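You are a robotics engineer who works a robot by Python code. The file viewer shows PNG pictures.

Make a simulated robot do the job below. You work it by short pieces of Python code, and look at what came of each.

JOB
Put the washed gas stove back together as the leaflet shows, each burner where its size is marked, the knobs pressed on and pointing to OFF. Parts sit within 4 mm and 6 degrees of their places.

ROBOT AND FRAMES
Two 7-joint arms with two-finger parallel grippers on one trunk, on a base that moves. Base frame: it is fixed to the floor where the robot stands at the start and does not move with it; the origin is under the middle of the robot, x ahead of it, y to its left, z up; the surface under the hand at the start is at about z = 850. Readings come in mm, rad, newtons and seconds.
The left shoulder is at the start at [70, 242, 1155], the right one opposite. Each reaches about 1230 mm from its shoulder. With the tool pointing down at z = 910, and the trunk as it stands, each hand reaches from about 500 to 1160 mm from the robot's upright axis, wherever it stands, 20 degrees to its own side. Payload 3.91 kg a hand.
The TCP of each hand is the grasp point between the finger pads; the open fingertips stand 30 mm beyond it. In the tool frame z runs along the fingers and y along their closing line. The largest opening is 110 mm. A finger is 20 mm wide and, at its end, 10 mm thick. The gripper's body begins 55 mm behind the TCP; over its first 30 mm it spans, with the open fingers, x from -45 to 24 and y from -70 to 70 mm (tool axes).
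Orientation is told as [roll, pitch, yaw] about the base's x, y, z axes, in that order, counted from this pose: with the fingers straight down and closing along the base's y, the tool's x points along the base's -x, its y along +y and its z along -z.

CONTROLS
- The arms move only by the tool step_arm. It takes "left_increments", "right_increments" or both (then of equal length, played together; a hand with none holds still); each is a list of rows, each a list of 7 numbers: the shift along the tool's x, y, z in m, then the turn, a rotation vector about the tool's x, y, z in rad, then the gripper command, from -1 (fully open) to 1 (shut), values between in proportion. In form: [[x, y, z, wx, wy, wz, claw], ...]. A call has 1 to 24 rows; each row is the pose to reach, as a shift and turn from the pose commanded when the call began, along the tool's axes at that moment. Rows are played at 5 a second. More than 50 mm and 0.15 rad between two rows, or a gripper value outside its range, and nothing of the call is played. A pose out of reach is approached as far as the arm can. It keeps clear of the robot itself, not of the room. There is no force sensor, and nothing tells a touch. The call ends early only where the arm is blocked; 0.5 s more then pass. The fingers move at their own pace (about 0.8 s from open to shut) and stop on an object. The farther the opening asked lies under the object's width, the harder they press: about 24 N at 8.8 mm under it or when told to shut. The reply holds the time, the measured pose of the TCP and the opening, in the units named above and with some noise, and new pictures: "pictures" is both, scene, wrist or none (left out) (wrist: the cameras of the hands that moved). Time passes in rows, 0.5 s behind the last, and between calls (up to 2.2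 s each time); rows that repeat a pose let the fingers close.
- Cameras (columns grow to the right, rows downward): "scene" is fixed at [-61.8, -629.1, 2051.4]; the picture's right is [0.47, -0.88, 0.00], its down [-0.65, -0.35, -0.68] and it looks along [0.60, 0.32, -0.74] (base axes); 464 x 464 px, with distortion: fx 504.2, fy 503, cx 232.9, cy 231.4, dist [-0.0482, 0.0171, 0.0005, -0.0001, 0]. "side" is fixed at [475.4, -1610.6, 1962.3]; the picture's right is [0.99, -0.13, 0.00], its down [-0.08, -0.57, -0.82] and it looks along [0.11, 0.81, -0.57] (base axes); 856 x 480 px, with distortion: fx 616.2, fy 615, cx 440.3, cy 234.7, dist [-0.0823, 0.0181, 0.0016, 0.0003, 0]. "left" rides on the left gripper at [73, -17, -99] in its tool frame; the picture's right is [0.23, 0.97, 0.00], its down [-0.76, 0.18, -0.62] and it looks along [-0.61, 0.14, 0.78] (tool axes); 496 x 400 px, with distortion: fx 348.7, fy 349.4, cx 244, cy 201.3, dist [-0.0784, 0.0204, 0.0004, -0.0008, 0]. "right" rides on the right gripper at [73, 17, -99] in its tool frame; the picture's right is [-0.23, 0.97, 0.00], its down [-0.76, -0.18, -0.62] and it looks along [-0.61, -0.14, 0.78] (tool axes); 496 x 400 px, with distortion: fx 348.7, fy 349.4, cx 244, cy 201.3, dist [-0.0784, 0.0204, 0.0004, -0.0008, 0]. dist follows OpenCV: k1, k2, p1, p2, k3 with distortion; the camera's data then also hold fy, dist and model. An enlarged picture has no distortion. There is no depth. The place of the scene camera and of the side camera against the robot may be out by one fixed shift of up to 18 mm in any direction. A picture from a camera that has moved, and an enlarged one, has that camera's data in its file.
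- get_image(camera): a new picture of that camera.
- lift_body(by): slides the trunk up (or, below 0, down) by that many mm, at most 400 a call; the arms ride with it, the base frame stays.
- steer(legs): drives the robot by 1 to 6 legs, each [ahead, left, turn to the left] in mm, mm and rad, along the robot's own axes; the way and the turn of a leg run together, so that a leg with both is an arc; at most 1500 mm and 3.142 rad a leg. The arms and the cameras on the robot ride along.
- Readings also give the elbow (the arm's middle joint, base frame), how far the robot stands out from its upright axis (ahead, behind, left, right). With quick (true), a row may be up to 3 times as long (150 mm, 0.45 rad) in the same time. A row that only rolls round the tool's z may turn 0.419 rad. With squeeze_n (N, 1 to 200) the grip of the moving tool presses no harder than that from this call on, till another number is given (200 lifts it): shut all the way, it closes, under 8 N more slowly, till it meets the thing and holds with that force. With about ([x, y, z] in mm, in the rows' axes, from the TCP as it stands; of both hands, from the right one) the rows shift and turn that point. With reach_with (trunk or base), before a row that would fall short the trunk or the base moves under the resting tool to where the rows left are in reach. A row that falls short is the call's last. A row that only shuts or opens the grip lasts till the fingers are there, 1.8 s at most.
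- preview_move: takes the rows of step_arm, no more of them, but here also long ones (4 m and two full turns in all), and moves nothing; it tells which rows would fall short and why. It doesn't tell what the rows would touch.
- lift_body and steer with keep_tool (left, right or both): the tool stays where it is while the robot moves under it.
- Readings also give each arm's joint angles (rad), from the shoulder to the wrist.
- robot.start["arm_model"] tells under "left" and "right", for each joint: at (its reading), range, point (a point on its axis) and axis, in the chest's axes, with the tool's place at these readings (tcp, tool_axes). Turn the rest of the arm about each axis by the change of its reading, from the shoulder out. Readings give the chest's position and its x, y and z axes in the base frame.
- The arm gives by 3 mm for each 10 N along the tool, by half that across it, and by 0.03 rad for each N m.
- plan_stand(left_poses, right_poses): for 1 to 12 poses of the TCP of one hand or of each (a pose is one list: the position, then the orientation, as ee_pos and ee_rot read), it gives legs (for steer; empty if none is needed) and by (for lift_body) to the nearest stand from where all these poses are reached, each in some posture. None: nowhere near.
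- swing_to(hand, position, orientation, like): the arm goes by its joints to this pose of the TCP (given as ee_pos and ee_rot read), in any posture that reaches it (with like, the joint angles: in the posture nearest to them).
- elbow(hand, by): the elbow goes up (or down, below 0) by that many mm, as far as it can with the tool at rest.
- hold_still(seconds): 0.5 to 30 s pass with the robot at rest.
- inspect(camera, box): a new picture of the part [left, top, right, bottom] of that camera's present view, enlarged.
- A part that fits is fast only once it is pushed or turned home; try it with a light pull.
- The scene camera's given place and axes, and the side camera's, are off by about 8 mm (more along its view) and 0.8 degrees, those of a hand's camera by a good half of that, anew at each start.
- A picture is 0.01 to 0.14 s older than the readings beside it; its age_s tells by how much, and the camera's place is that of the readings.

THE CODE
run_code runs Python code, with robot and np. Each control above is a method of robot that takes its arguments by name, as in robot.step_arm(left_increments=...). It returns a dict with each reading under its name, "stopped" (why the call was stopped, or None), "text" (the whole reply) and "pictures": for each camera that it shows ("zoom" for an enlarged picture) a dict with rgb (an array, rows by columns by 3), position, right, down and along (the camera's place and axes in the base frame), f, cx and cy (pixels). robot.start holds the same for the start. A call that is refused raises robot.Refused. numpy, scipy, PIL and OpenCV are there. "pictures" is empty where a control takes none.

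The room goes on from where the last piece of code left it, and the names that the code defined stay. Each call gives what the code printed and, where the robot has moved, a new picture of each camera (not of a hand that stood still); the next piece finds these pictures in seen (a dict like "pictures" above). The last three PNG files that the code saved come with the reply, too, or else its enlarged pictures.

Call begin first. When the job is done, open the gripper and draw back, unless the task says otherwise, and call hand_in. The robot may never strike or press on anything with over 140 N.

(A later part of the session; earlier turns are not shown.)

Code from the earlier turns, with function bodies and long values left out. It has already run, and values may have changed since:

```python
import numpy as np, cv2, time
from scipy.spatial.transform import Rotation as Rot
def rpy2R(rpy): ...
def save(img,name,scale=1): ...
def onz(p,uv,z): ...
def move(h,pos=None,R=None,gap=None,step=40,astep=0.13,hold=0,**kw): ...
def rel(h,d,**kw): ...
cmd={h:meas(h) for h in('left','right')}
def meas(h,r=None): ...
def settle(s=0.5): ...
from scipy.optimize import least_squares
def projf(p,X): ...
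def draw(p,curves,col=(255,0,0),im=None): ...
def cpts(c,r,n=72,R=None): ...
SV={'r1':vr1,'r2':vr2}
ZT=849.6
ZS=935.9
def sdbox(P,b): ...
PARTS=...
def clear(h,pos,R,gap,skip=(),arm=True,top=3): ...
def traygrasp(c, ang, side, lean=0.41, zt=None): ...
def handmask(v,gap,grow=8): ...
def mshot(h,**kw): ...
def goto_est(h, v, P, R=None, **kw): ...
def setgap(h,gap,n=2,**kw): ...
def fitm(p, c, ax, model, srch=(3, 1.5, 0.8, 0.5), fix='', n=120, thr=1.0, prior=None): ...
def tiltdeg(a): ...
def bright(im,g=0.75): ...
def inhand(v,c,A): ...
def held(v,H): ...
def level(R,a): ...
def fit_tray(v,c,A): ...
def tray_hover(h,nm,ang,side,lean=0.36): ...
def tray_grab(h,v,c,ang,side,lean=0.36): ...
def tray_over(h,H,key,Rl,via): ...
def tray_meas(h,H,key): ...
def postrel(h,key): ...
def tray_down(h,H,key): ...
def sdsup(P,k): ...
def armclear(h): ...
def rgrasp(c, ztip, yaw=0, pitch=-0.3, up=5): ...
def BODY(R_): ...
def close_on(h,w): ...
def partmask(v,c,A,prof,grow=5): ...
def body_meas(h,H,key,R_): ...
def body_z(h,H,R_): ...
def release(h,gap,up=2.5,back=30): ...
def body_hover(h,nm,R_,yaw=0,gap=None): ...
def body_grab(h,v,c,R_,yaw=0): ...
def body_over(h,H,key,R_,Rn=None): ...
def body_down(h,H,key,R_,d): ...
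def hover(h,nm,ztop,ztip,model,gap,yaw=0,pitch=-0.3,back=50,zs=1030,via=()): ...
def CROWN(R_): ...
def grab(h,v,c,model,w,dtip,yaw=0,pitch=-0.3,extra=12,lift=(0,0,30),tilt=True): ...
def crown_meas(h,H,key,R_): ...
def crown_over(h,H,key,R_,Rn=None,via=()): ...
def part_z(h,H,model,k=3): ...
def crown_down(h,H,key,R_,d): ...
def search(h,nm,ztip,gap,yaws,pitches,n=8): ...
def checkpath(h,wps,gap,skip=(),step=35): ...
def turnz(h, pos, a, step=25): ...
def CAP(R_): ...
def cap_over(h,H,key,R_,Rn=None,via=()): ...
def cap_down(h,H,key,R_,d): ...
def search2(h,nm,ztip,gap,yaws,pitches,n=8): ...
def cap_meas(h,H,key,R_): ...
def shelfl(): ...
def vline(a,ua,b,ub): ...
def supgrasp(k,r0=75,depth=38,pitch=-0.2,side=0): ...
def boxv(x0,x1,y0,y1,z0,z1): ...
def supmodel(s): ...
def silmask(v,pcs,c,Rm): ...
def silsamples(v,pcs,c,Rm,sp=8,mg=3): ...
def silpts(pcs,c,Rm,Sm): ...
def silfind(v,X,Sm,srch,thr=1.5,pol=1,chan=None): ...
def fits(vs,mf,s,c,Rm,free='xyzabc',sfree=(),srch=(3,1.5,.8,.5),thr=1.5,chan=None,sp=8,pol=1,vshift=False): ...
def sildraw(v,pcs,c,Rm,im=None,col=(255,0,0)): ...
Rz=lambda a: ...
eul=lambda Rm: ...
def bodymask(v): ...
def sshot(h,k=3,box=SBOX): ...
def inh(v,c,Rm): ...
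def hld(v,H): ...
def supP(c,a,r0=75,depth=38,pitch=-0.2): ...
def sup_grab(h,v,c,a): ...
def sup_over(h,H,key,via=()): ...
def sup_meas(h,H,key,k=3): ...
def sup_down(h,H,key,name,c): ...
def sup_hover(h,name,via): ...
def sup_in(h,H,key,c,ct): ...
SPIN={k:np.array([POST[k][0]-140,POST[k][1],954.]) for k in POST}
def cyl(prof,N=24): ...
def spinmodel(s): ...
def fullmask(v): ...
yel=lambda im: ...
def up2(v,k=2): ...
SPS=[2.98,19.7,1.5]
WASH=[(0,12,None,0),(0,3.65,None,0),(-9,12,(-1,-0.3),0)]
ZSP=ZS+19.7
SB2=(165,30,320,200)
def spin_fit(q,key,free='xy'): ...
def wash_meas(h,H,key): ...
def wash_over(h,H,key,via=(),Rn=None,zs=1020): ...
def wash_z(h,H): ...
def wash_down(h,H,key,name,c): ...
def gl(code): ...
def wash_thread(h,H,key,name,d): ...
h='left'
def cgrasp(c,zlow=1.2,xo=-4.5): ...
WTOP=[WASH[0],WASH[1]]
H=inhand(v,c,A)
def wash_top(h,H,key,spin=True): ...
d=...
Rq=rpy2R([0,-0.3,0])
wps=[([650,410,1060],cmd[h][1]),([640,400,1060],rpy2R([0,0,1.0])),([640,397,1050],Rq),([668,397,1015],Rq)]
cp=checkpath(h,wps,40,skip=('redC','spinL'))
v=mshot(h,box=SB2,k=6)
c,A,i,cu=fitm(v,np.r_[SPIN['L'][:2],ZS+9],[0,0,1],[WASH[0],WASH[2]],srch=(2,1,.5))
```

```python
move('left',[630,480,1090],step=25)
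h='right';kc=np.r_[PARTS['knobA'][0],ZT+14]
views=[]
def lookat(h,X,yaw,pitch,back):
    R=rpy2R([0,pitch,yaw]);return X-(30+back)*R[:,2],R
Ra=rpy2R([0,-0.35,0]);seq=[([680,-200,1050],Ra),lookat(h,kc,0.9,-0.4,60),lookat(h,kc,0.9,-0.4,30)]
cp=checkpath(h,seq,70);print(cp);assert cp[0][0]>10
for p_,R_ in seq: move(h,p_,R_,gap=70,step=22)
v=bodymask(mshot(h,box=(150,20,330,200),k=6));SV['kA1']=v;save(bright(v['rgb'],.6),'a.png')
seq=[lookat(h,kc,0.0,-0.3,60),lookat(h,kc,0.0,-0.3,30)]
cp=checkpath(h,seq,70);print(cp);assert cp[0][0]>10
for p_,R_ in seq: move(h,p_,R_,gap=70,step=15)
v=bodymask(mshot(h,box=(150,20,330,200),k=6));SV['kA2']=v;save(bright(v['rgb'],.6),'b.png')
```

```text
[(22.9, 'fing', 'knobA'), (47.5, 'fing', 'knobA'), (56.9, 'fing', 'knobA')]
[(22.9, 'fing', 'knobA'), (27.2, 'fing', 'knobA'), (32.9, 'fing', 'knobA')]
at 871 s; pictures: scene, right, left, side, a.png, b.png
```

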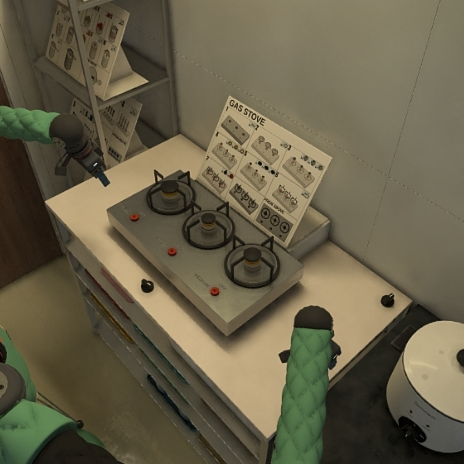

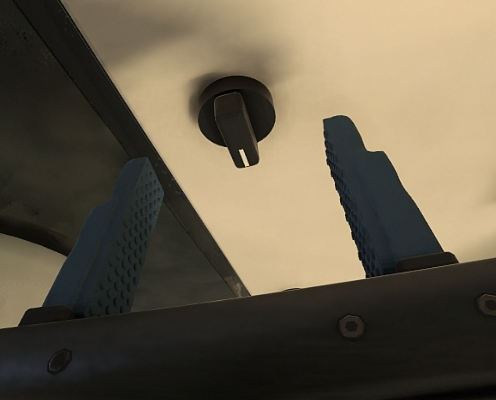

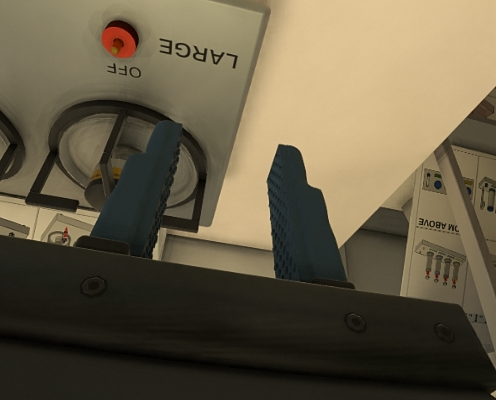

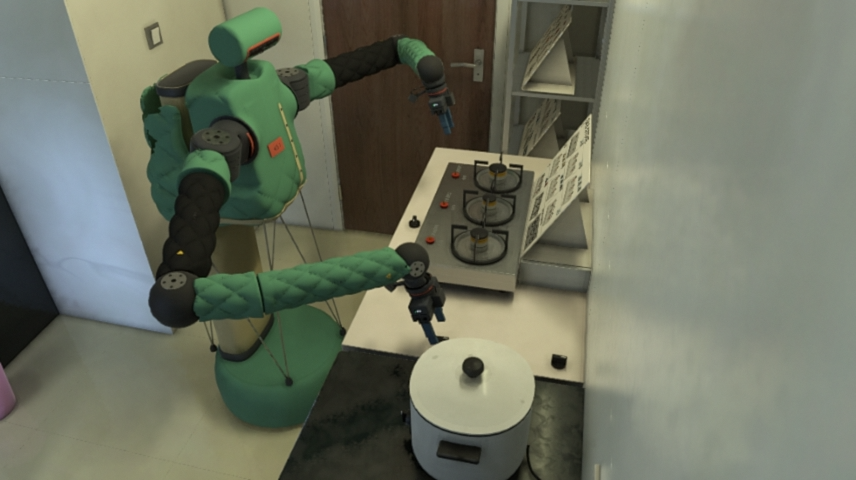

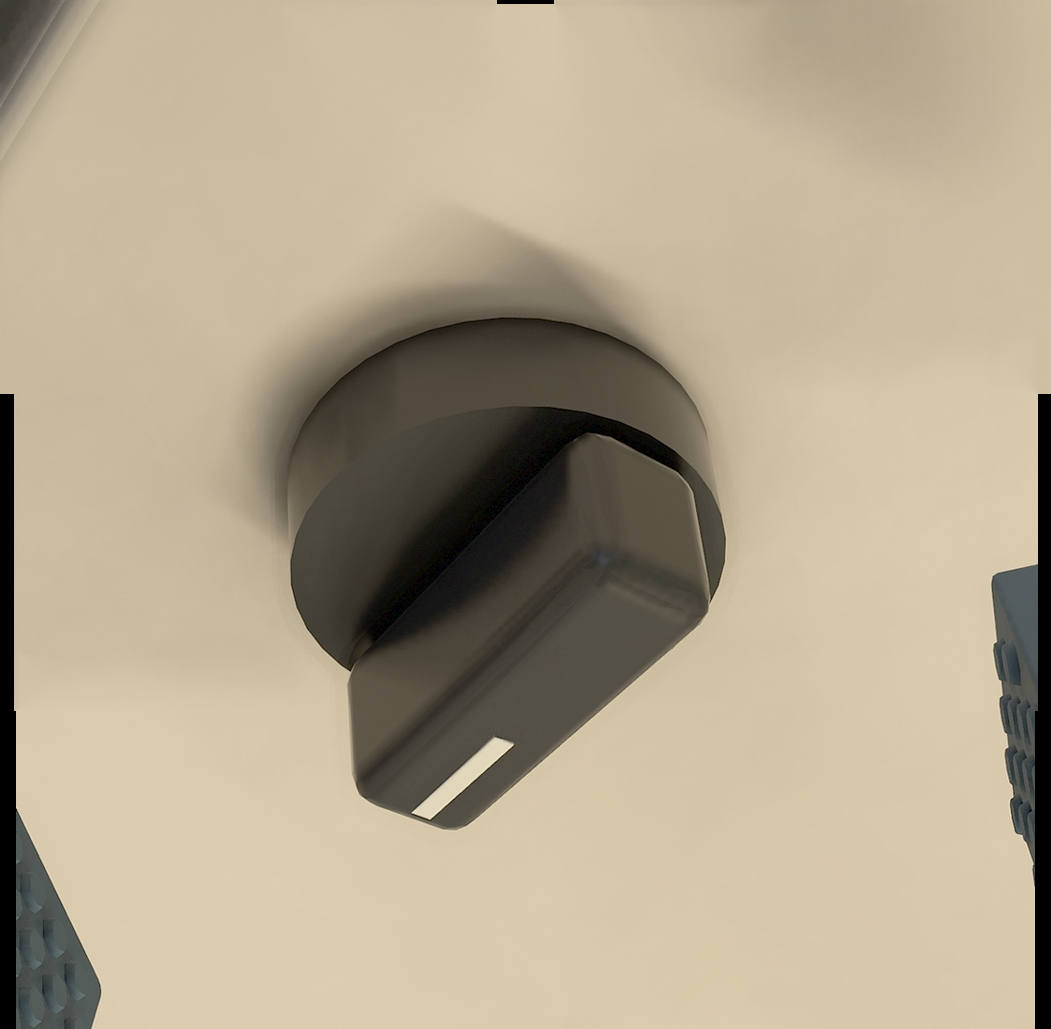

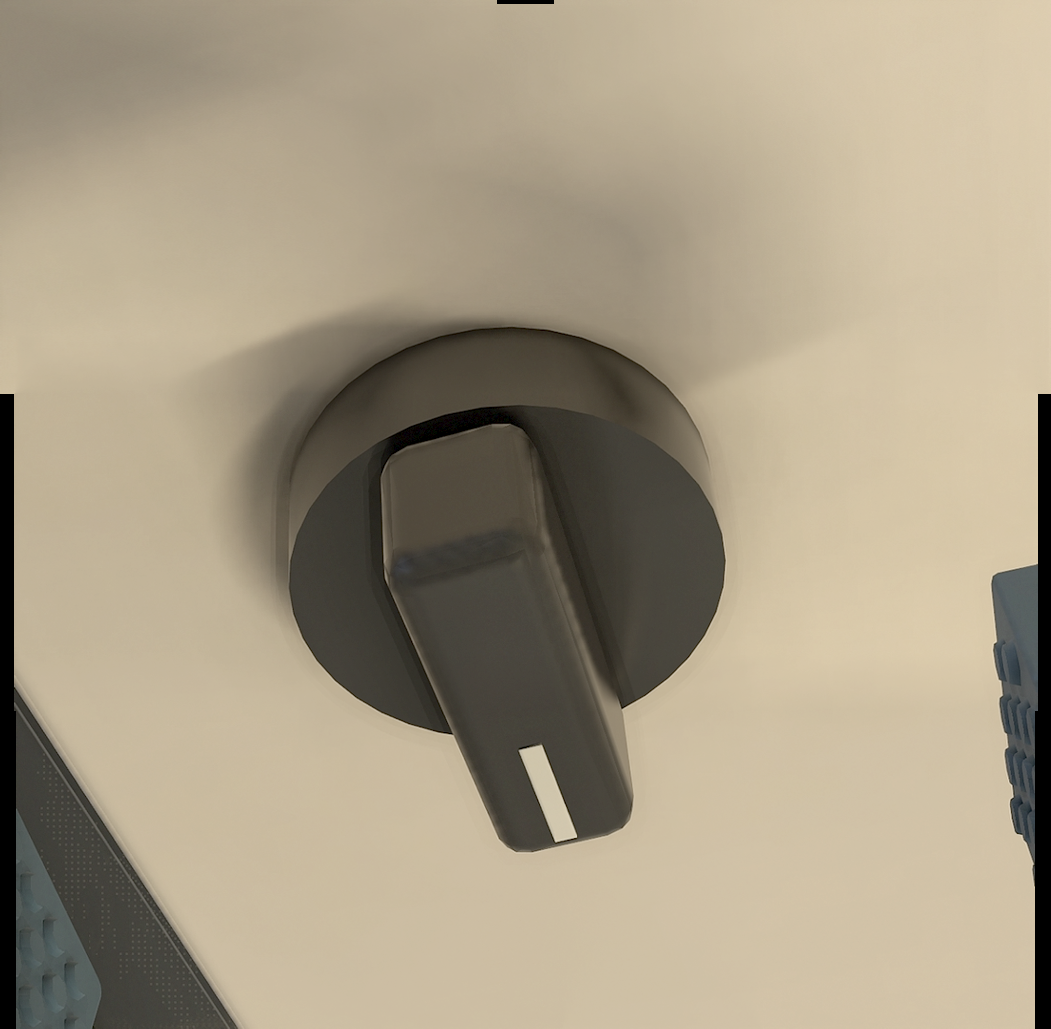

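```python
_sph=np.array([[np.cos(a)*np.cos(b),np.sin(a)*np.cos(b),np.sin(b)] for b in (0,np.pi/6,np.pi/3) for a in (0,np.pi/6,np.pi/3,np.pi/2)]+[[0,0,1]])
def knobmodel(s):
    Rk,hd,L,W,zt,rr=s;pts=[]
    for sx in (-1,1):
        for sy in (-1,1):
            for sz,z0 in ((1,zt-rr),(-1,hd+rr)): pts.append(np.array([sx*(L-rr),sy*(W-rr),z0])+rr*_sph*[sx,sy,sz])
    return [cyl([(Rk,0),(Rk,hd)],48),np.vstack(pts)]
KS=np.array([19,11,18,6,26.5,2.])
for n in ('kA1','kA2'):
    q=SV[n];c,Rm,s,i=fits(q,knobmodel,KS,np.r_[PARTS['knobA'][0],ZT],np.eye(3),free='xyc',srch=(3,2,1),sp=5)
    c,Rm,s,i=fits(q,knobmodel,KS,c,Rm,free='xyc',sfree=(0,1,2,3,4),srch=(1.5,1,.5,.3),sp=5);print(n,c,eul(Rm),s,i)
c,Rm,s,i=fits([SV['kA1'],SV['kA2']],knobmodel,s,c,Rm,free='xyc',sfree=(0,1,2,3,4,5),srch=(1.5,1,.5,.3),sp=5);print(c,eul(Rm),s,i)
ims=[]
for n in ('kA1','kA2'):
    q=SV[n];c2,R2,_,i=fits(q,knobmodel,s,c,Rm,free='xyzc',srch=(1,.5,.3),sp=5);print(c2,eul(R2),i)
    ims.append(sildraw(q,knobmodel(s),c2,R2,im=draw(q,[cpts(c2+[0,0,s[1]],s[0])],col=(0,255,255)))[270:900,230:800])
save(bright(np.hstack(ims),.6),'a.png')
```

```text
kA1 [ 780.583 -290.098  849.6  ] [0.   0.   1.53] [19.106 10.307 18.283  6.217 26.012  2.   ] [(288, 293), 0.018]
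kA2 [ 780.361 -290.318  849.6  ] [0.   0.   2.18] [19.067 10.254 17.62   6.33  26.485  2.   ] [(263, 275), 0.025]
[ 780.369 -290.258  849.6  ] [0.   0.   1.42] [19.005 10.441 18.491  6.518 26.478  2.962] [(283, 288), (253, 271), 0.057]
[ 780.454 -290.233  849.647] [0.  0.  1.5] [(284, 289), 0.043]
[ 780.306 -290.303  849.554] [0.   0.   1.56] [(257, 270), 0.025]
at 871 s; pictures: a.png
```

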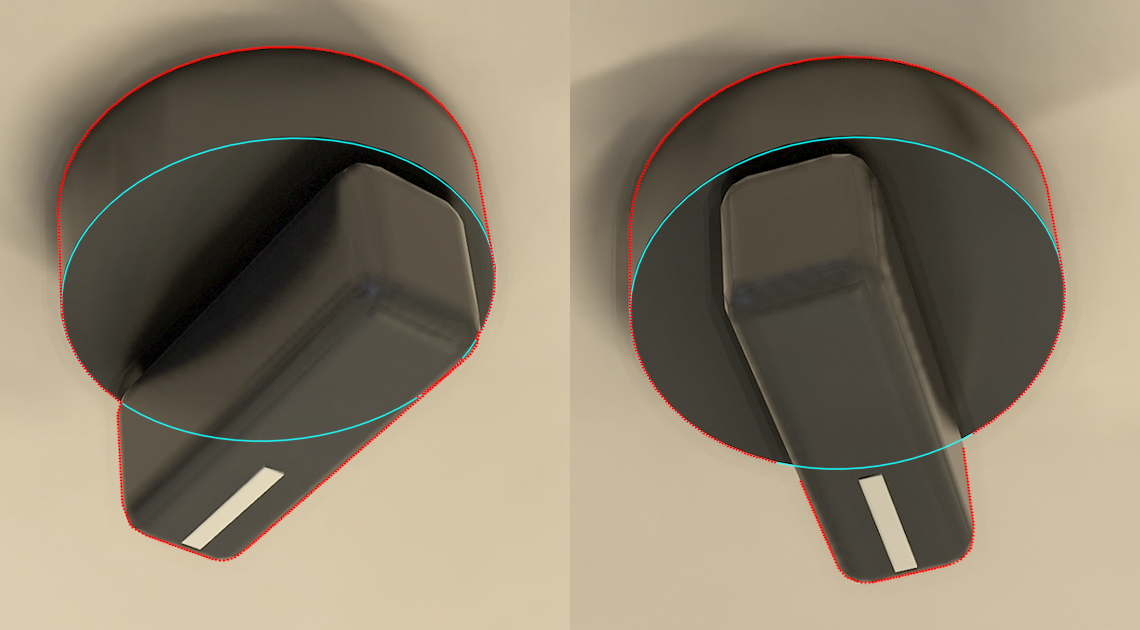

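```python
KS=np.array([19,10.42,18.5,6.5,26.5,3.]);KPC=knobmodel(KS)
def markmodel(s): x0,x1,w=s;return [np.array([[x0,-w,26.6],[x1,-w,26.6],[x1,w,26.6],[x0,w,26.6]])]
for n in ('kA1','kA2'):
    q=SV[n];c2,R2,_,i=fits(q,knobmodel,KS,c,Rm,free='xyzc',srch=(1,.5,.3),sp=5)
    cm,Rmm,ms,i=fits(q,markmodel,[5,15.5,1],c2,R2,free='y',sfree=(0,1,2),srch=(1.5,.7,.3),sp=3,pol=-1);print(n,ms,cm-c2,i)
MS=np.array(ms);MPC=markmodel(MS)
def fitk(v,c,Rm,free='xyzabc',srch=(2,1,.5,.3)):
    c=np.array(c,float);idx=['xyzabc'.index(k) for k in free];top=[cyl([(19,10.42)],48)]
    for sr in srch:
        ob=[]
        for pcs,pol,sp,thr in ((KPC,1,5,1.5),(MPC,-1,3,3),(top,0,6,.6)):
            Sm=silsamples(v,pcs,c,Rm,sp)
            if len(Sm)==0: continue
            X=silpts(pcs,c,Rm,Sm)
            if pcs is top:
                e=v['position']-c;e[2]=0;e/=np.linalg.norm(e);k=(X-c)@e>8;Sm,X=Sm[k],X[k]
                if sr>.6 or len(X)==0: continue
            uv,sc=silfind(v,X,Sm,min(sr,1.2) if pcs is MPC else sr,thr,pol);ok=np.isfinite(uv[:,0]);ob.append((pcs,Sm[ok],uv[ok],sc[ok],len(Sm)))
        def un(x):
            d_=np.zeros(6);d_[idx]=x;return c+d_[:3],Rot.from_rotvec(d_[3:]*.04).as_matrix()@Rm
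        def F_(x):
            c2,R2=un(x);return np.concatenate([((projf(v,silpts(p,c2,R2,Sm))-uv)*Sm[:,3:5]).sum(1)/sc for p,Sm,uv,sc,_ in ob if len(Sm)]+[x*.05])
        r_=least_squares(F_,np.zeros(len(idx)),loss='soft_l1',f_scale=.08);c,Rm=un(r_.x)
    return c,Rm,[(len(o[1]),o[4]) for o in ob]+[round(float(np.median(np.abs(r_.fun))),3)]
def kdraw(v,c,Rm,im=None):
    im=draw(v,[cpts(c+Rm@[0,0,10.42],19,72,Rm)],col=(0,160,255),im=im);return sildraw(v,MPC,c,Rm,im=sildraw(v,KPC,c,Rm,im=im))
for n in ('kA1','kA2'):
    c2,R2,i=fitk(SV[n],c,Rm);print(c2,eul(R2),i)
KB=(150,20,330,215)
def kshot(h): return bodymask(mshot(h,box=KB,k=6))
def kP(c,a,pitch): return rgrasp(c,c[2]+10.42+1.2+10*abs(np.sin(pitch)),a,pitch,up=7)
def knob_down_to(h,v,c,Rm,pitch):
    a=np.radians(eul(Rm)[2]);P,R=kP(c,a,pitch)
    goto_est(h,v,P-28*R[:,2],R,step=10,gap=28);goto_est(h,v,P,R,step=5)
    v=kshot(h);c2,R2,i=fitk(v,c,Rm,free='xyzc');H=inh(v,c2,R2);print('down',c2,eul(R2),i,H[0],'want',R.T@(c-P));save(bright(kdraw(v,c2,R2),.6),'a.png');return v,H
v=SV['kA2'];c,Rm,i=fitk(v,c,Rm,free='xyzc')
v,H=knob_down_to(h,v,c,Rm,-0.15)
```

```text
kA1 [ 3.081 15.753  1.023] [0.    0.122 0.   ] [(86, 86), 0.005]
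kA2 [ 3.072 15.693  1.019] [ 0.    -0.034  0.   ] [(71, 71), 0.007]
[ 780.351 -290.31   849.855] [ 0.21 -0.3   1.61] [(291, 295), (86, 86), (42, 47), 0.057]
[ 780.333 -290.282  849.572] [ 0.12 -0.5   1.74] [(257, 270), (71, 71), (50, 52), 0.036]
down [ 780.468 -291.079  849.631] [0.   0.   1.78] [(206, 213), (91, 91), (68, 68), 0.034] [ 2.266  0.563 41.691] want [ 3.006  0.    42.809]
at 875 s; pictures: scene, right, side, a.png
```

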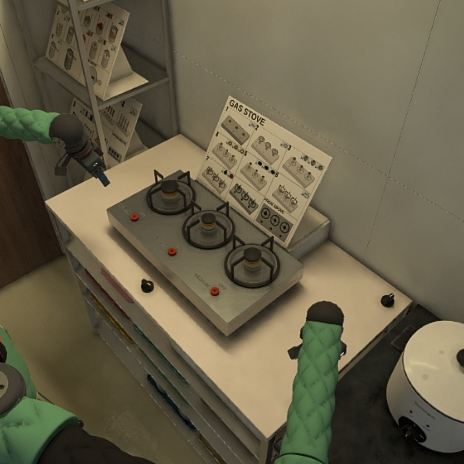

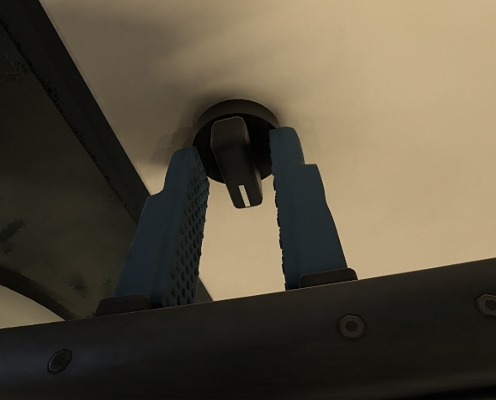

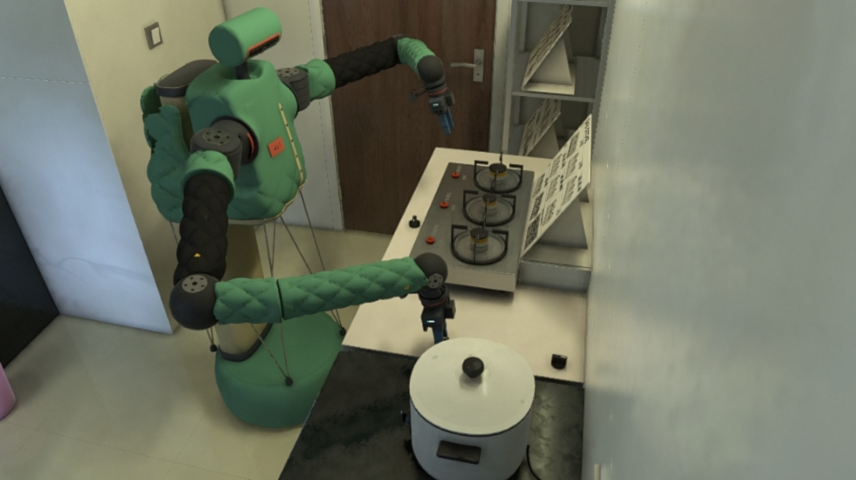

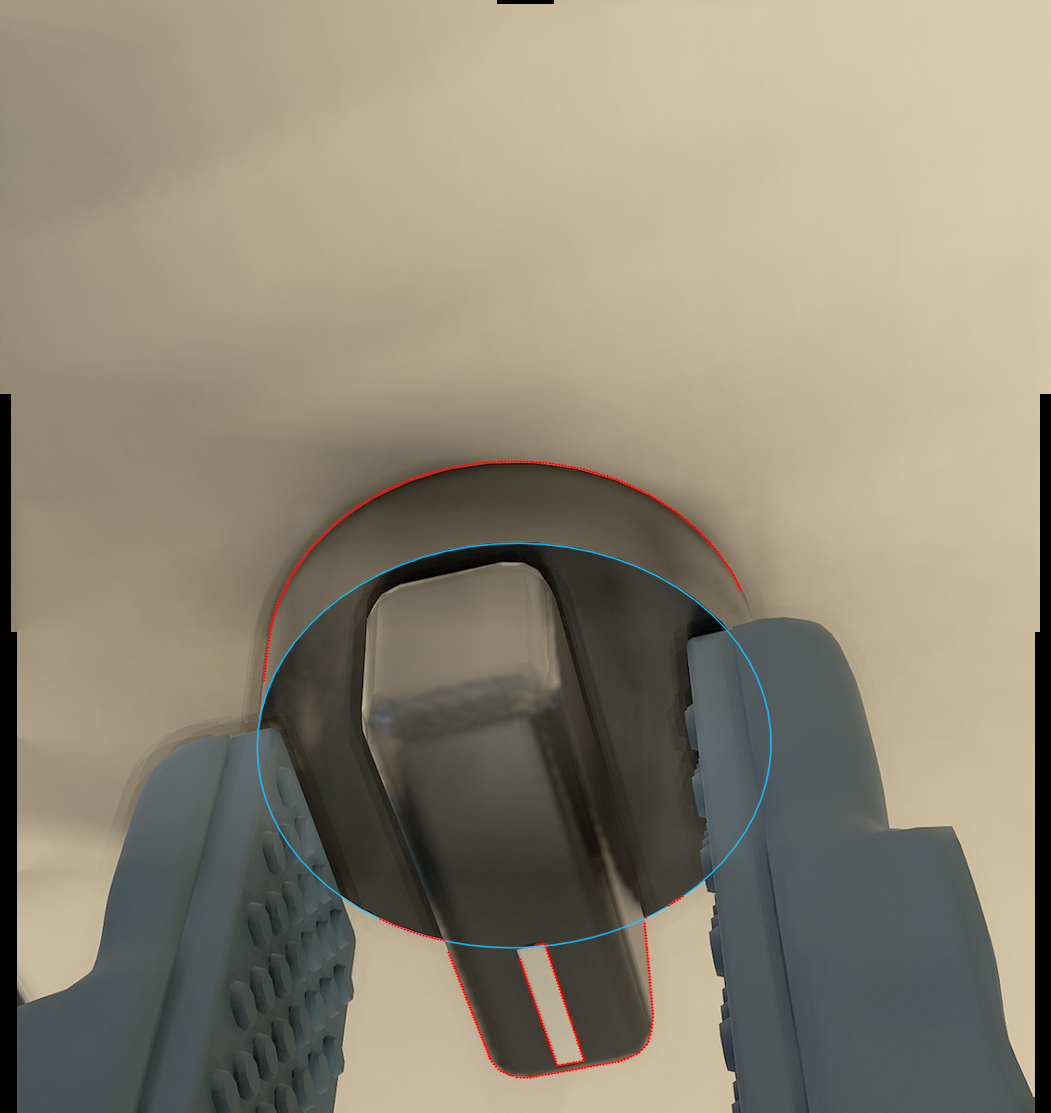

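```python
def knob_grab(h,H,want_z=42.6,lift=(0,0,30)):
    R=cmd[h][1];dd=R[:,1]*H[0][1]+np.array([0,0,np.clip(want_z-H[0][2],-1.5,1.5)])
    if np.linalg.norm(dd)>.7: rel(h,dd,step=3);H=(H[0]-R.T@dd,H[1])
    close_on(h,13)
    rel(h,[0,0,8],step=4);rel(h,lift,step=12)
    v=kshot(h);c,Rm,i=fitk(v,*hld(v,H));H=inh(v,c,Rm);print('held',c,eul(Rm),i,H[0]);save(bright(kdraw(v,c,Rm),.6),'a.png');return H
H=knob_grab(h,H)
```

```text
gap 11.8
held [ 779.357 -290.567  889.392] [-0.16 -0.83  1.94] [(159, 159), (47, 47), (62, 62), 0.037] [ 2.613  0.044 42.052]
at 880 s; pictures: scene, right, side, a.png
```

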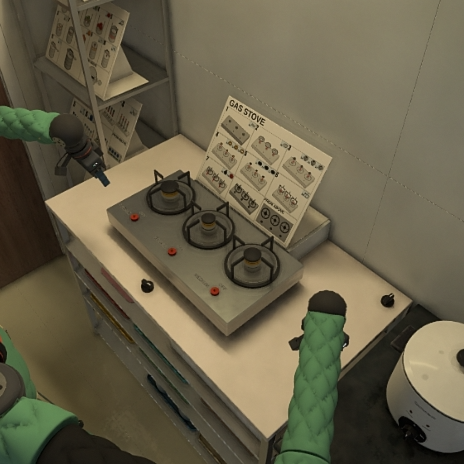

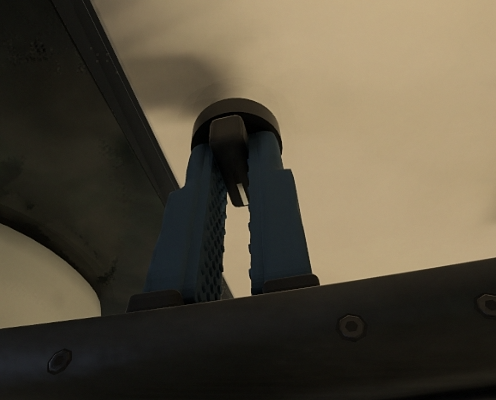

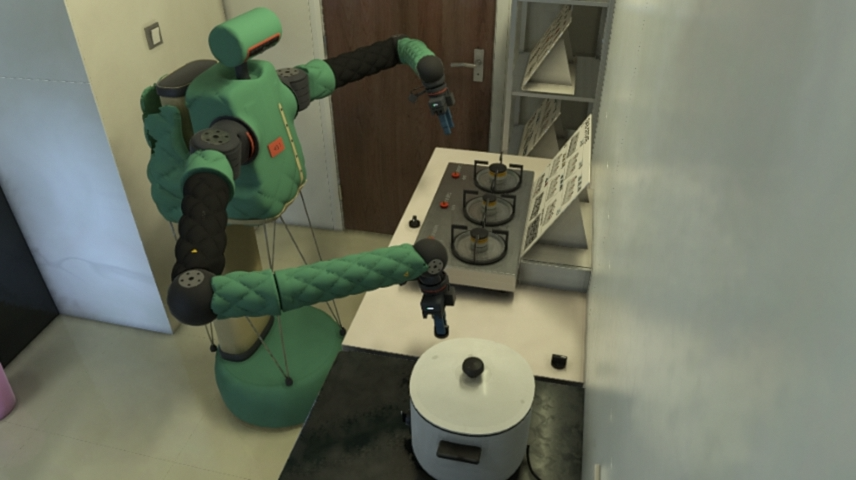

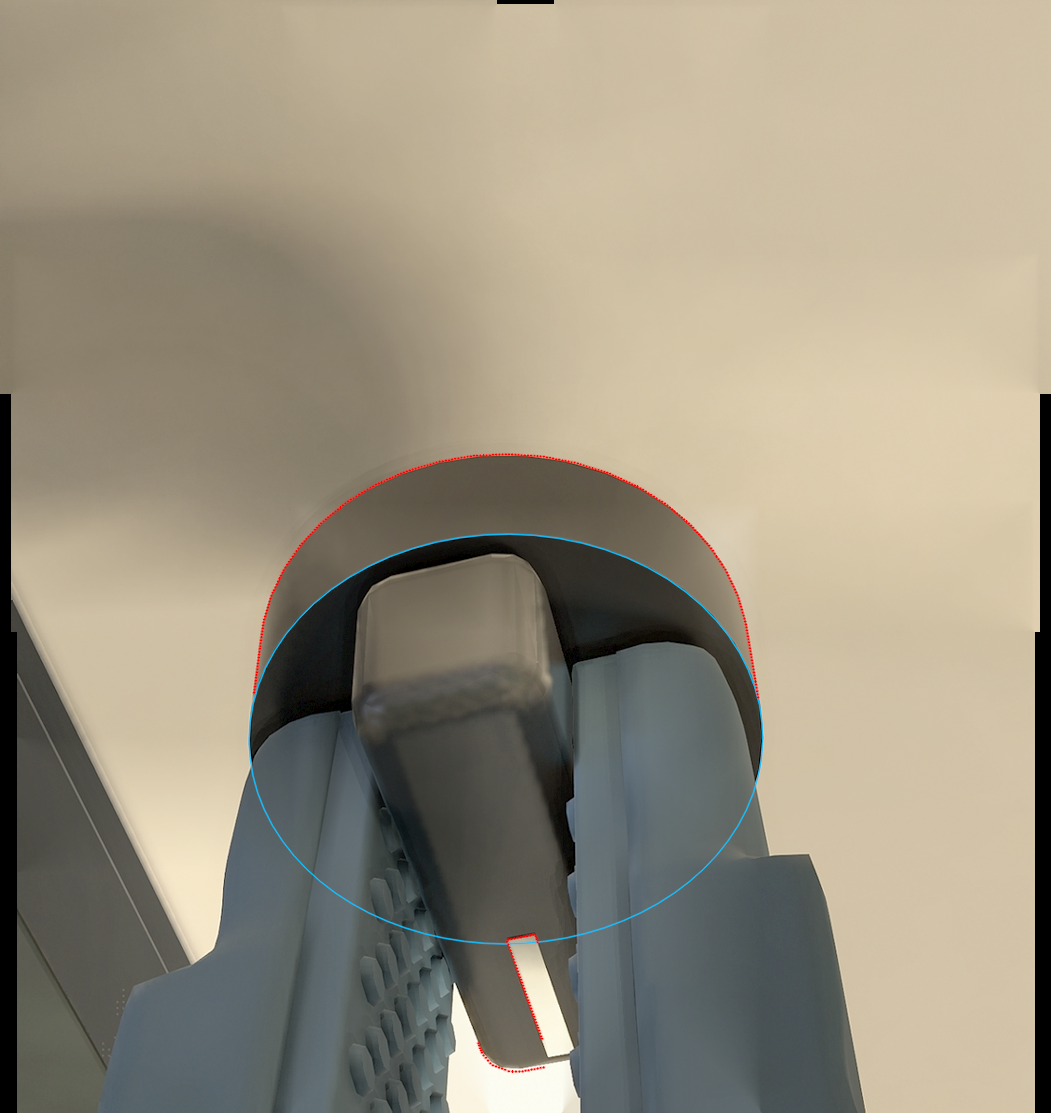

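```python
def knob_fixH(h,pitch):
    v=kshot(h);P,R=v['T'];Hr=rpy2R([0,pitch,0]).T
    c,Rm,i=fitk(v,P+R@H[0],R@Hr,free='xyz');print('in hand',inh(v,c,Rm)[0],i);return inh(v,c,Rm)
def kmask(v,c,Rm,g=7):
    q=dict(v);q['mask']=v['mask']&(cv2.dilate(silmask(v,KPC,c,Rm),np.ones((2*g+1,2*g+1),np.uint8))==0);return q
def pintop(s): r,Hh,ch=s;return [cyl([(r,12.5),(r,Hh-ch),(r-ch,Hh)])]
gry=lambda im: -(im[...,1]/(im[...,0]+10))*100
def knob_meas(h,H,key,woff=None):
    v=kshot(h);c,Rm,i=fitk(v,*hld(v,H),free='xyz');print('knob',c,eul(Rm),i,'slip',inh(v,c,Rm)[0]-H[0])
    q=kmask(v,c,Rm)
    cw,A,i,cu=fitm(q,np.r_[SPIN[key][:2],ZS+9],[0,0,1],[WASH[0],WASH[2]],srch=(2.5,1.2,.6,.3),fix='zab');print('washer',cw,i)
    cw2,A,i,_=fitm(q,cw,[0,0,1],[WASH[0],WASH[2]],srch=(.6,.3),fix='ab');print('washer free z',cw2)
    im=kdraw(v,c,Rm,im=draw(v,cu,col=(0,255,255)))
    if woff is None:
        cs,_,_,i=fits(q,pintop,SPS,cw-[0,0,9],np.eye(3),free='xy',srch=(1,.6,.3),sp=3,chan=gry,thr=1.0);woff=cs-(cw-[0,0,9]);print('spindle',cs,i,'woff',woff)
        im=sildraw(q,pintop(SPS),cs,np.eye(3),im=im,col=(0,0,255))
    d=cw+woff+[0,0,10.7]-c;print('offset',d);save(bright(im,.6),'a.png');return d,woff
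def knob_over(h,H,key,via=()):
    p0=cmd[h][0];move(h,[p0[0],p0[1],max(1050,p0[2])],step=22);Rt=H[1].T
    for w in via: move(h,w,Rt,step=25)
    T=np.r_[SPIN[key][:2],ZSP]
    move(h,T+[-5,0,55]-Rt@H[0],Rt,step=22);move(h,T+[0,0,33]-Rt@H[0],Rt,step=8)
    return knob_meas(h,H,key)
H=knob_fixH(h,-0.15)
d,woff=knob_over(h,H,'S',via=[[640,-100,1055],[650,150,1055]])
```

```text
in hand [ 2.673 -0.037 42.336] [(159, 160), (45, 45), (59, 59), 0.075]
knob [679.931 206.891 987.192] [ 0.02 -0.09 -0.06] [(158, 160), (45, 45), (48, 48), 0.064] slip [-0.08  -0.031  0.131]
washer [680.736 206.662 944.9  ] [(79, 81, 0.03), (41, 44, 0.01)]
washer free z [680.996 206.603 944.335]
spindle [681.566 205.962 935.9  ] [(27, 33), 0.056] woff [ 0.83 -0.7   0.  ]
offset [  1.635  -0.929 -31.592]
at 890 s; pictures: scene, right, side, a.png
```

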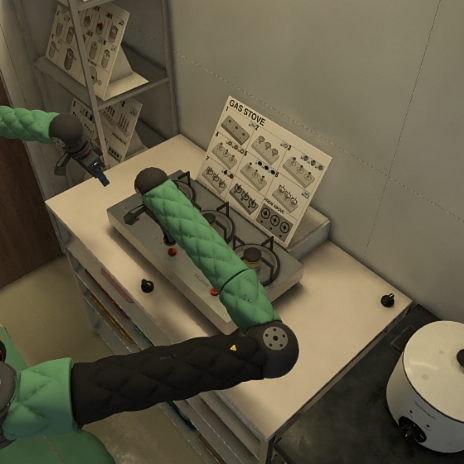

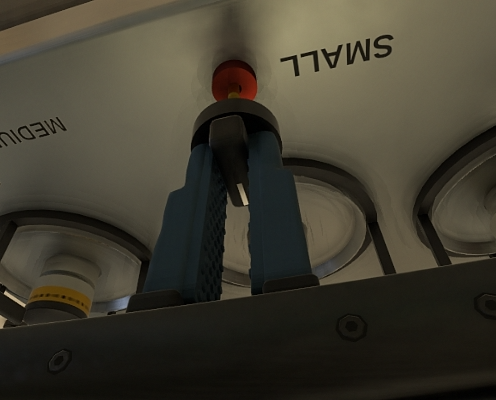

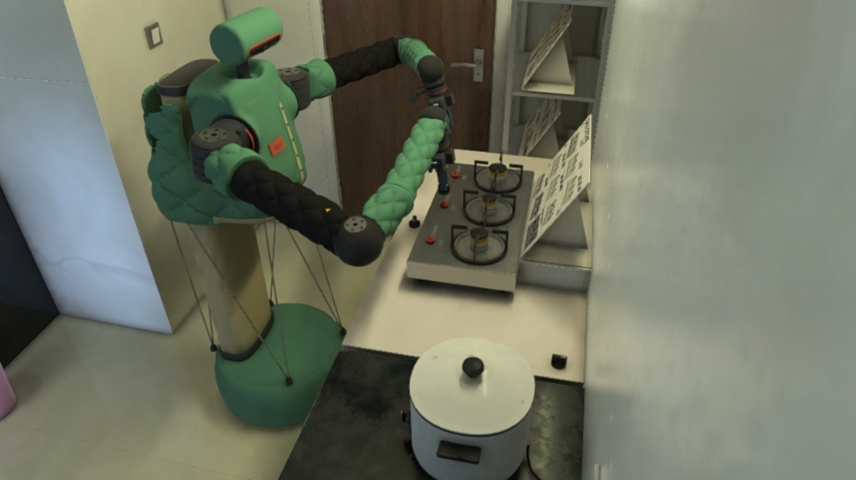

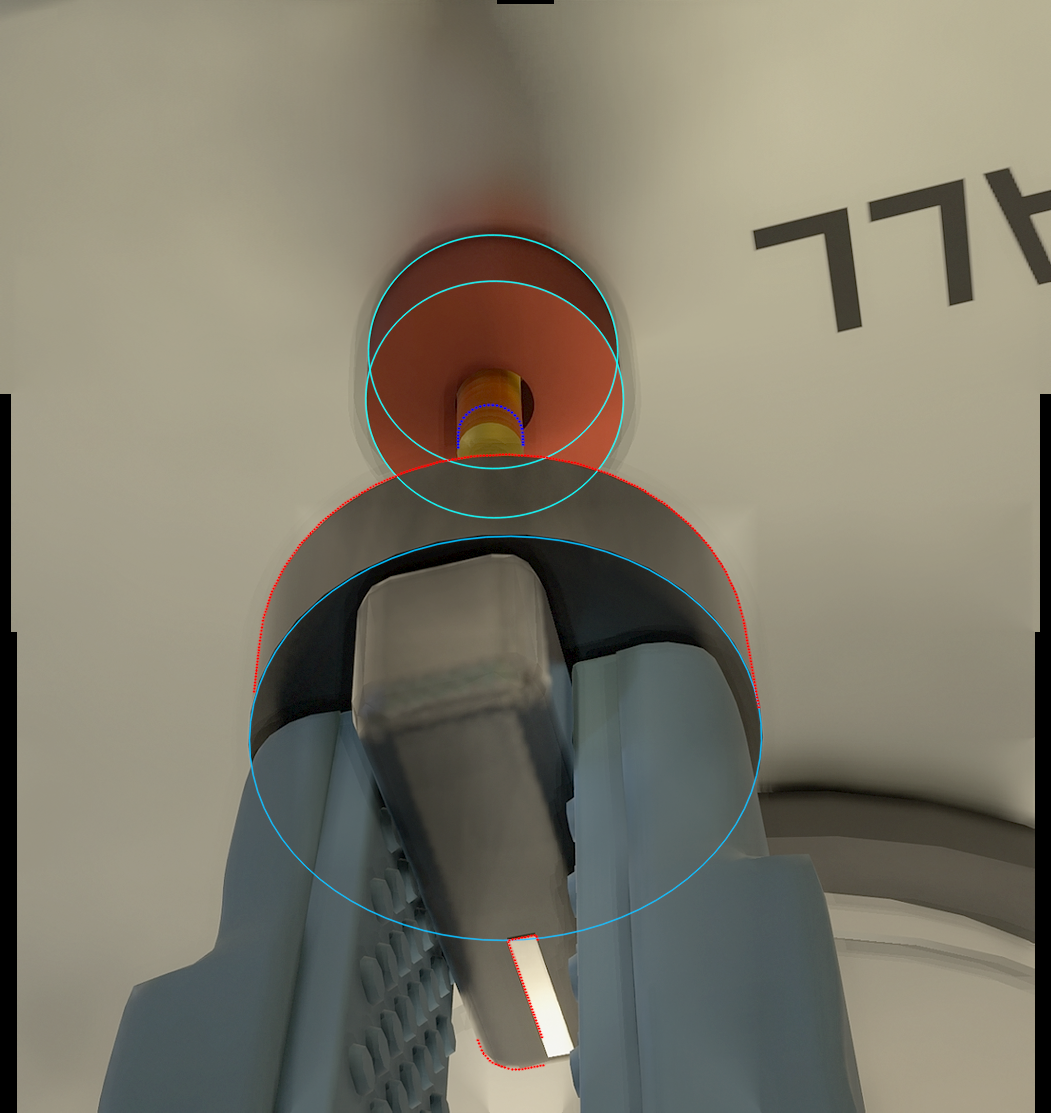

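```python
d=d-woff;woff=np.array([-0.2,-0.55,0]);d=d+woff
rel(h,[d[0],d[1],d[2]+4.5],step=5)
d,_=knob_meas(h,H,'S',woff)
```

```text
knob [680.568 206.777 961.847] [ 0.06 -0.09 -0.11] [(138, 160), (46, 46), (82, 82), 0.064] slip [ 0.046 -0.019  0.158]
washer [680.35  207.329 944.9  ] [(35, 35, 0.01), (43, 43, -0.0)]
washer free z [680.297 207.341 945.001]
offset [-0.418  0.002 -6.247]
at 892 s; pictures: scene, right, side, a.png
```

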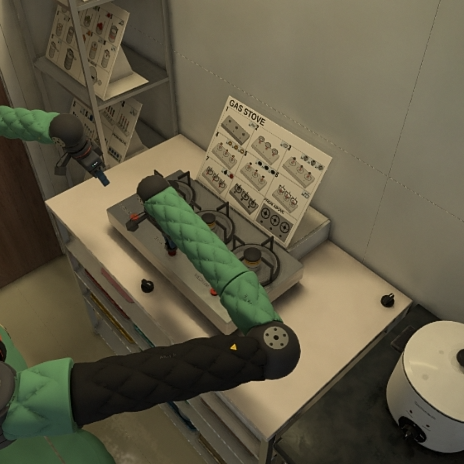

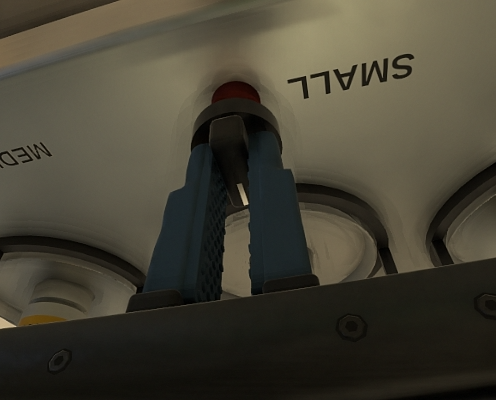

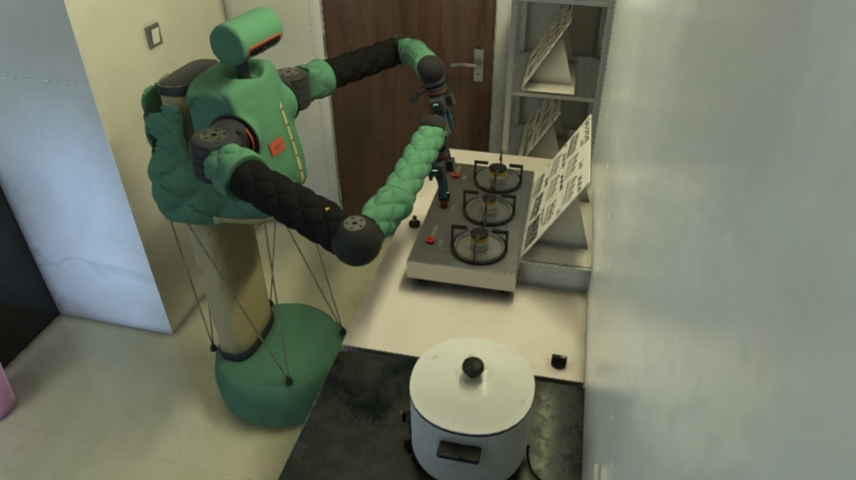

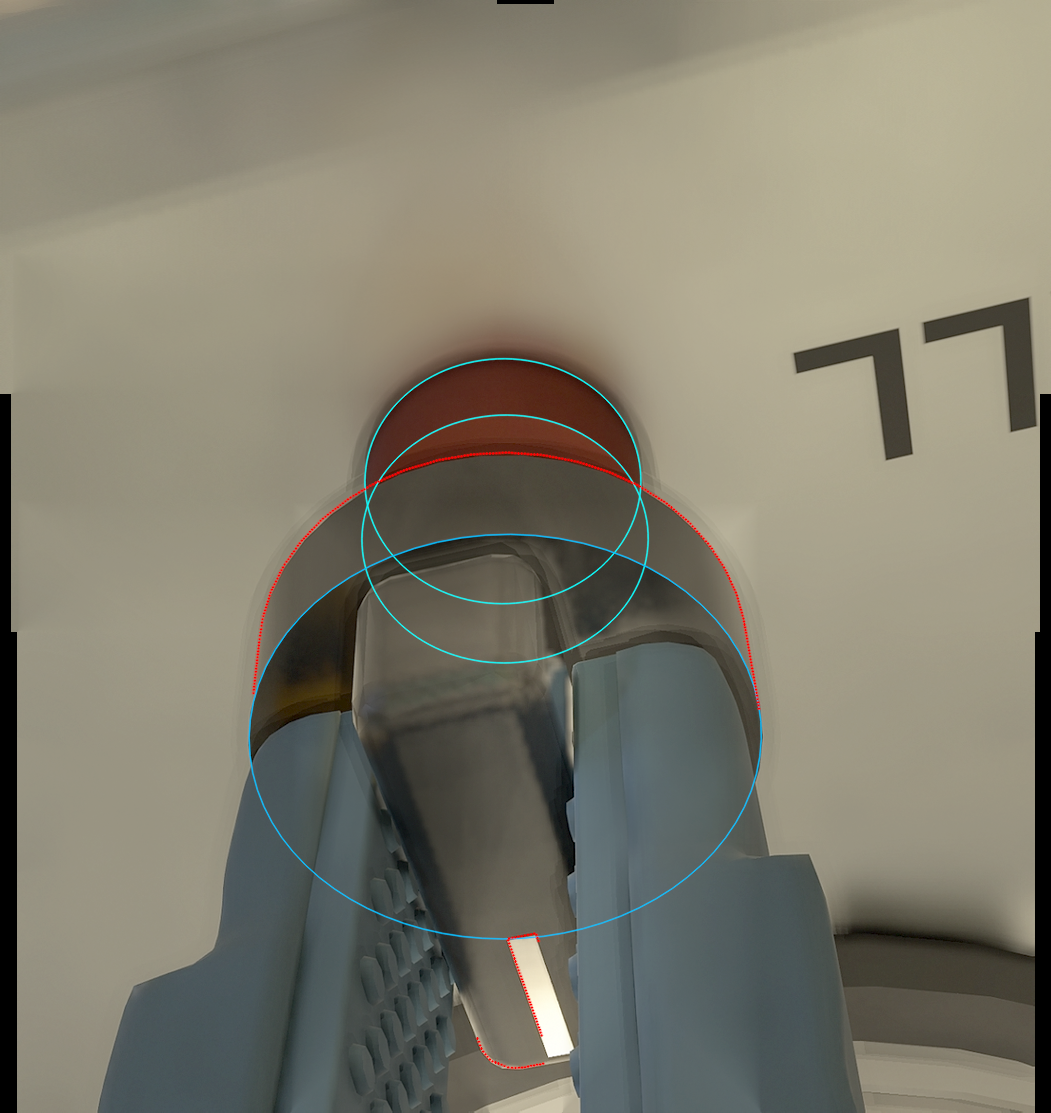

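```python
def knob_z(h,H,n=2,pic=True):
    zs=[]
    for k in range(n):
        settle();P,R=meas(h);zs.append(P+R@H[0])
    cc=cmd[h][0]+cmd[h][1]@H[0];m=np.mean(zs,0)
    print('cmd z %.1f  knob z %.2f  lag %s  tilt %s'%(cc[2],m[2],(m-cc).round(2),eul(R@H[1])));return m,m-cc
m0,lag0=knob_z(h,H,3)
rel(h,[d[0]*.8,d[1]*.8,-4.5],step=1.5);knob_z(h,H)
for k in range(7):
    rel(h,[0,0,-2.5],step=1.3,tol=12);m,lag=knob_z(h,H)
    if lag[2]-lag0[2]>2.5: break
v=kshot(h);c,Rm,i=fitk(v,*hld(v,H),free='xyz');print('knob',c,eul(Rm),i,'slip',inh(v,c,Rm)[0]-H[0]);save(bright(kdraw(v,c,Rm),.6),'a.png')
```

```text
cmd z 961.5  knob z 961.75  lag [0.38 0.36 0.24]  tilt [ 0.06 -0.11 -0.11]
cmd z 957.0  knob z 957.15  lag [-0.05 -0.45  0.14]  tilt [ 0.06 -0.11 -0.11]
cmd z 954.5  knob z 953.05  lag [ 0.18  1.23 -1.46]  tilt [ 0.06 -0.11 -0.11]
cmd z 952.0  knob z 949.94  lag [ 0.33  1.3  -2.06]  tilt [ 0.06 -0.   -0.11]
cmd z 949.5  knob z 949.05  lag [ 0.56  1.29 -0.46]  tilt [-0.06 -0.11 -0.12]
cmd z 947.0  knob z 946.15  lag [ 1.18  0.54 -0.86]  tilt [ 0.06 -0.11 -0.11]
cmd z 944.5  knob z 944.95  lag [0.95 0.88 0.44]  tilt [ 0.06 -0.11 -0.11]
cmd z 942.0  knob z 945.24  lag [0.92 1.24 3.23]  tilt [-0.06 -0.   -0.07]
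knob [680.526 207.353 944.724] [-0.05  0.04 -0.05] [(148, 162), (46, 46), (82, 82), 0.072] slip [ 0.035 -0.058  0.078]
at 907 s; pictures: scene, right, side, a.png
```

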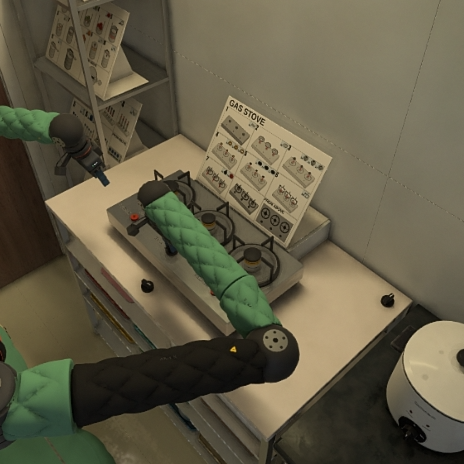

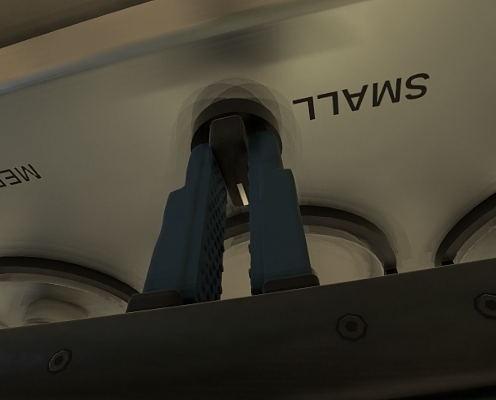

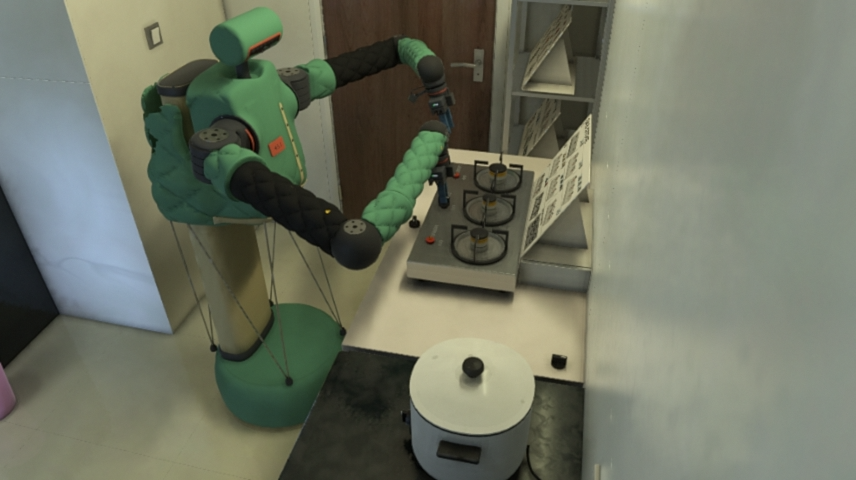

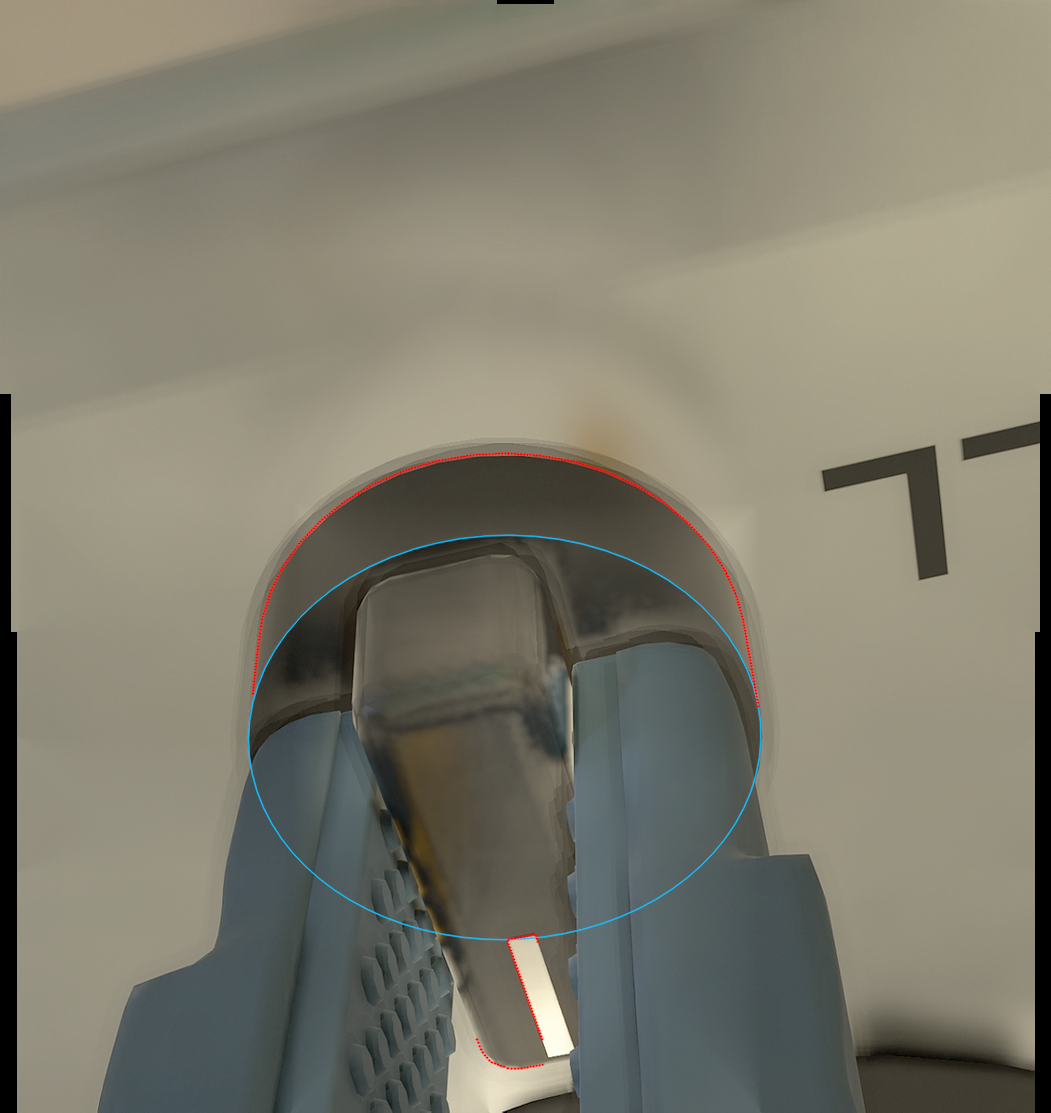

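```python
def Ltrack(v):
    # lowest-left corner of the dark label text, as a fine gauge of the hand's height
    g=v['rgb'].mean(2);return g
v0=kshot(h)
rel(h,[0,0,-3.6],step=1.3,tol=14);knob_z(h,H)
v1=kshot(h)
rel(h,[0,0,6.5],step=2,tol=14);knob_z(h,H)
v2=kshot(h)
rel(h,[0,0,2.2],step=1.2,tol=14);knob_z(h,H,3)
v3=kshot(h)
def shift(a,b,box=(400,620,800,1030)):
    A_,B_=[x['rgb'].mean(2)[box[0]:box[1],box[2]:box[3]].astype(np.float32) for x in (a,b)]
    t=A_[25:-25,12:-12];r_=cv2.matchTemplate(B_,t,cv2.TM_CCOEFF_NORMED);y,x=np.unravel_index(r_.argmax(),r_.shape);return x-12,y-25,round(float(r_.max()),2)
print([shift(v0,x) for x in (v1,v2,v3)],'px; about -6.5 px in y per mm up')
c,Rm,i=fitk(v3,*hld(v3,H),free='xyz');print('knob',c,eul(Rm),i,'slip',inh(v3,c,Rm)[0]-H[0])
```

```text
cmd z 938.4  knob z 945.14  lag [0.96 1.24 6.74]  tilt [-0.06 -0.11 -0.12]
cmd z 944.9  knob z 945.35  lag [0.94 1.19 0.44]  tilt [ 0.06 -0.11 -0.11]
cmd z 947.1  knob z 945.36  lag [ 1.03  1.29 -1.75]  tilt [ 0.06 -0.29 -0.11]
[(np.int64(0), np.int64(-1), 1.0), (np.int64(-1), np.int64(-2), 1.0), (np.int64(-1), np.int64(-2), 1.0)] px; about -6.5 px in y per mm up
knob [680.634 207.442 944.649] [ 0.05 -0.23 -0.07] [(151, 162), (45, 45), (81, 81), 0.064] slip [-0.014 -0.05   0.112]
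at 915 s; pictures: scene, side, 2799_zoom.png, 2800_zoom.png, 2801_zoom.png
```

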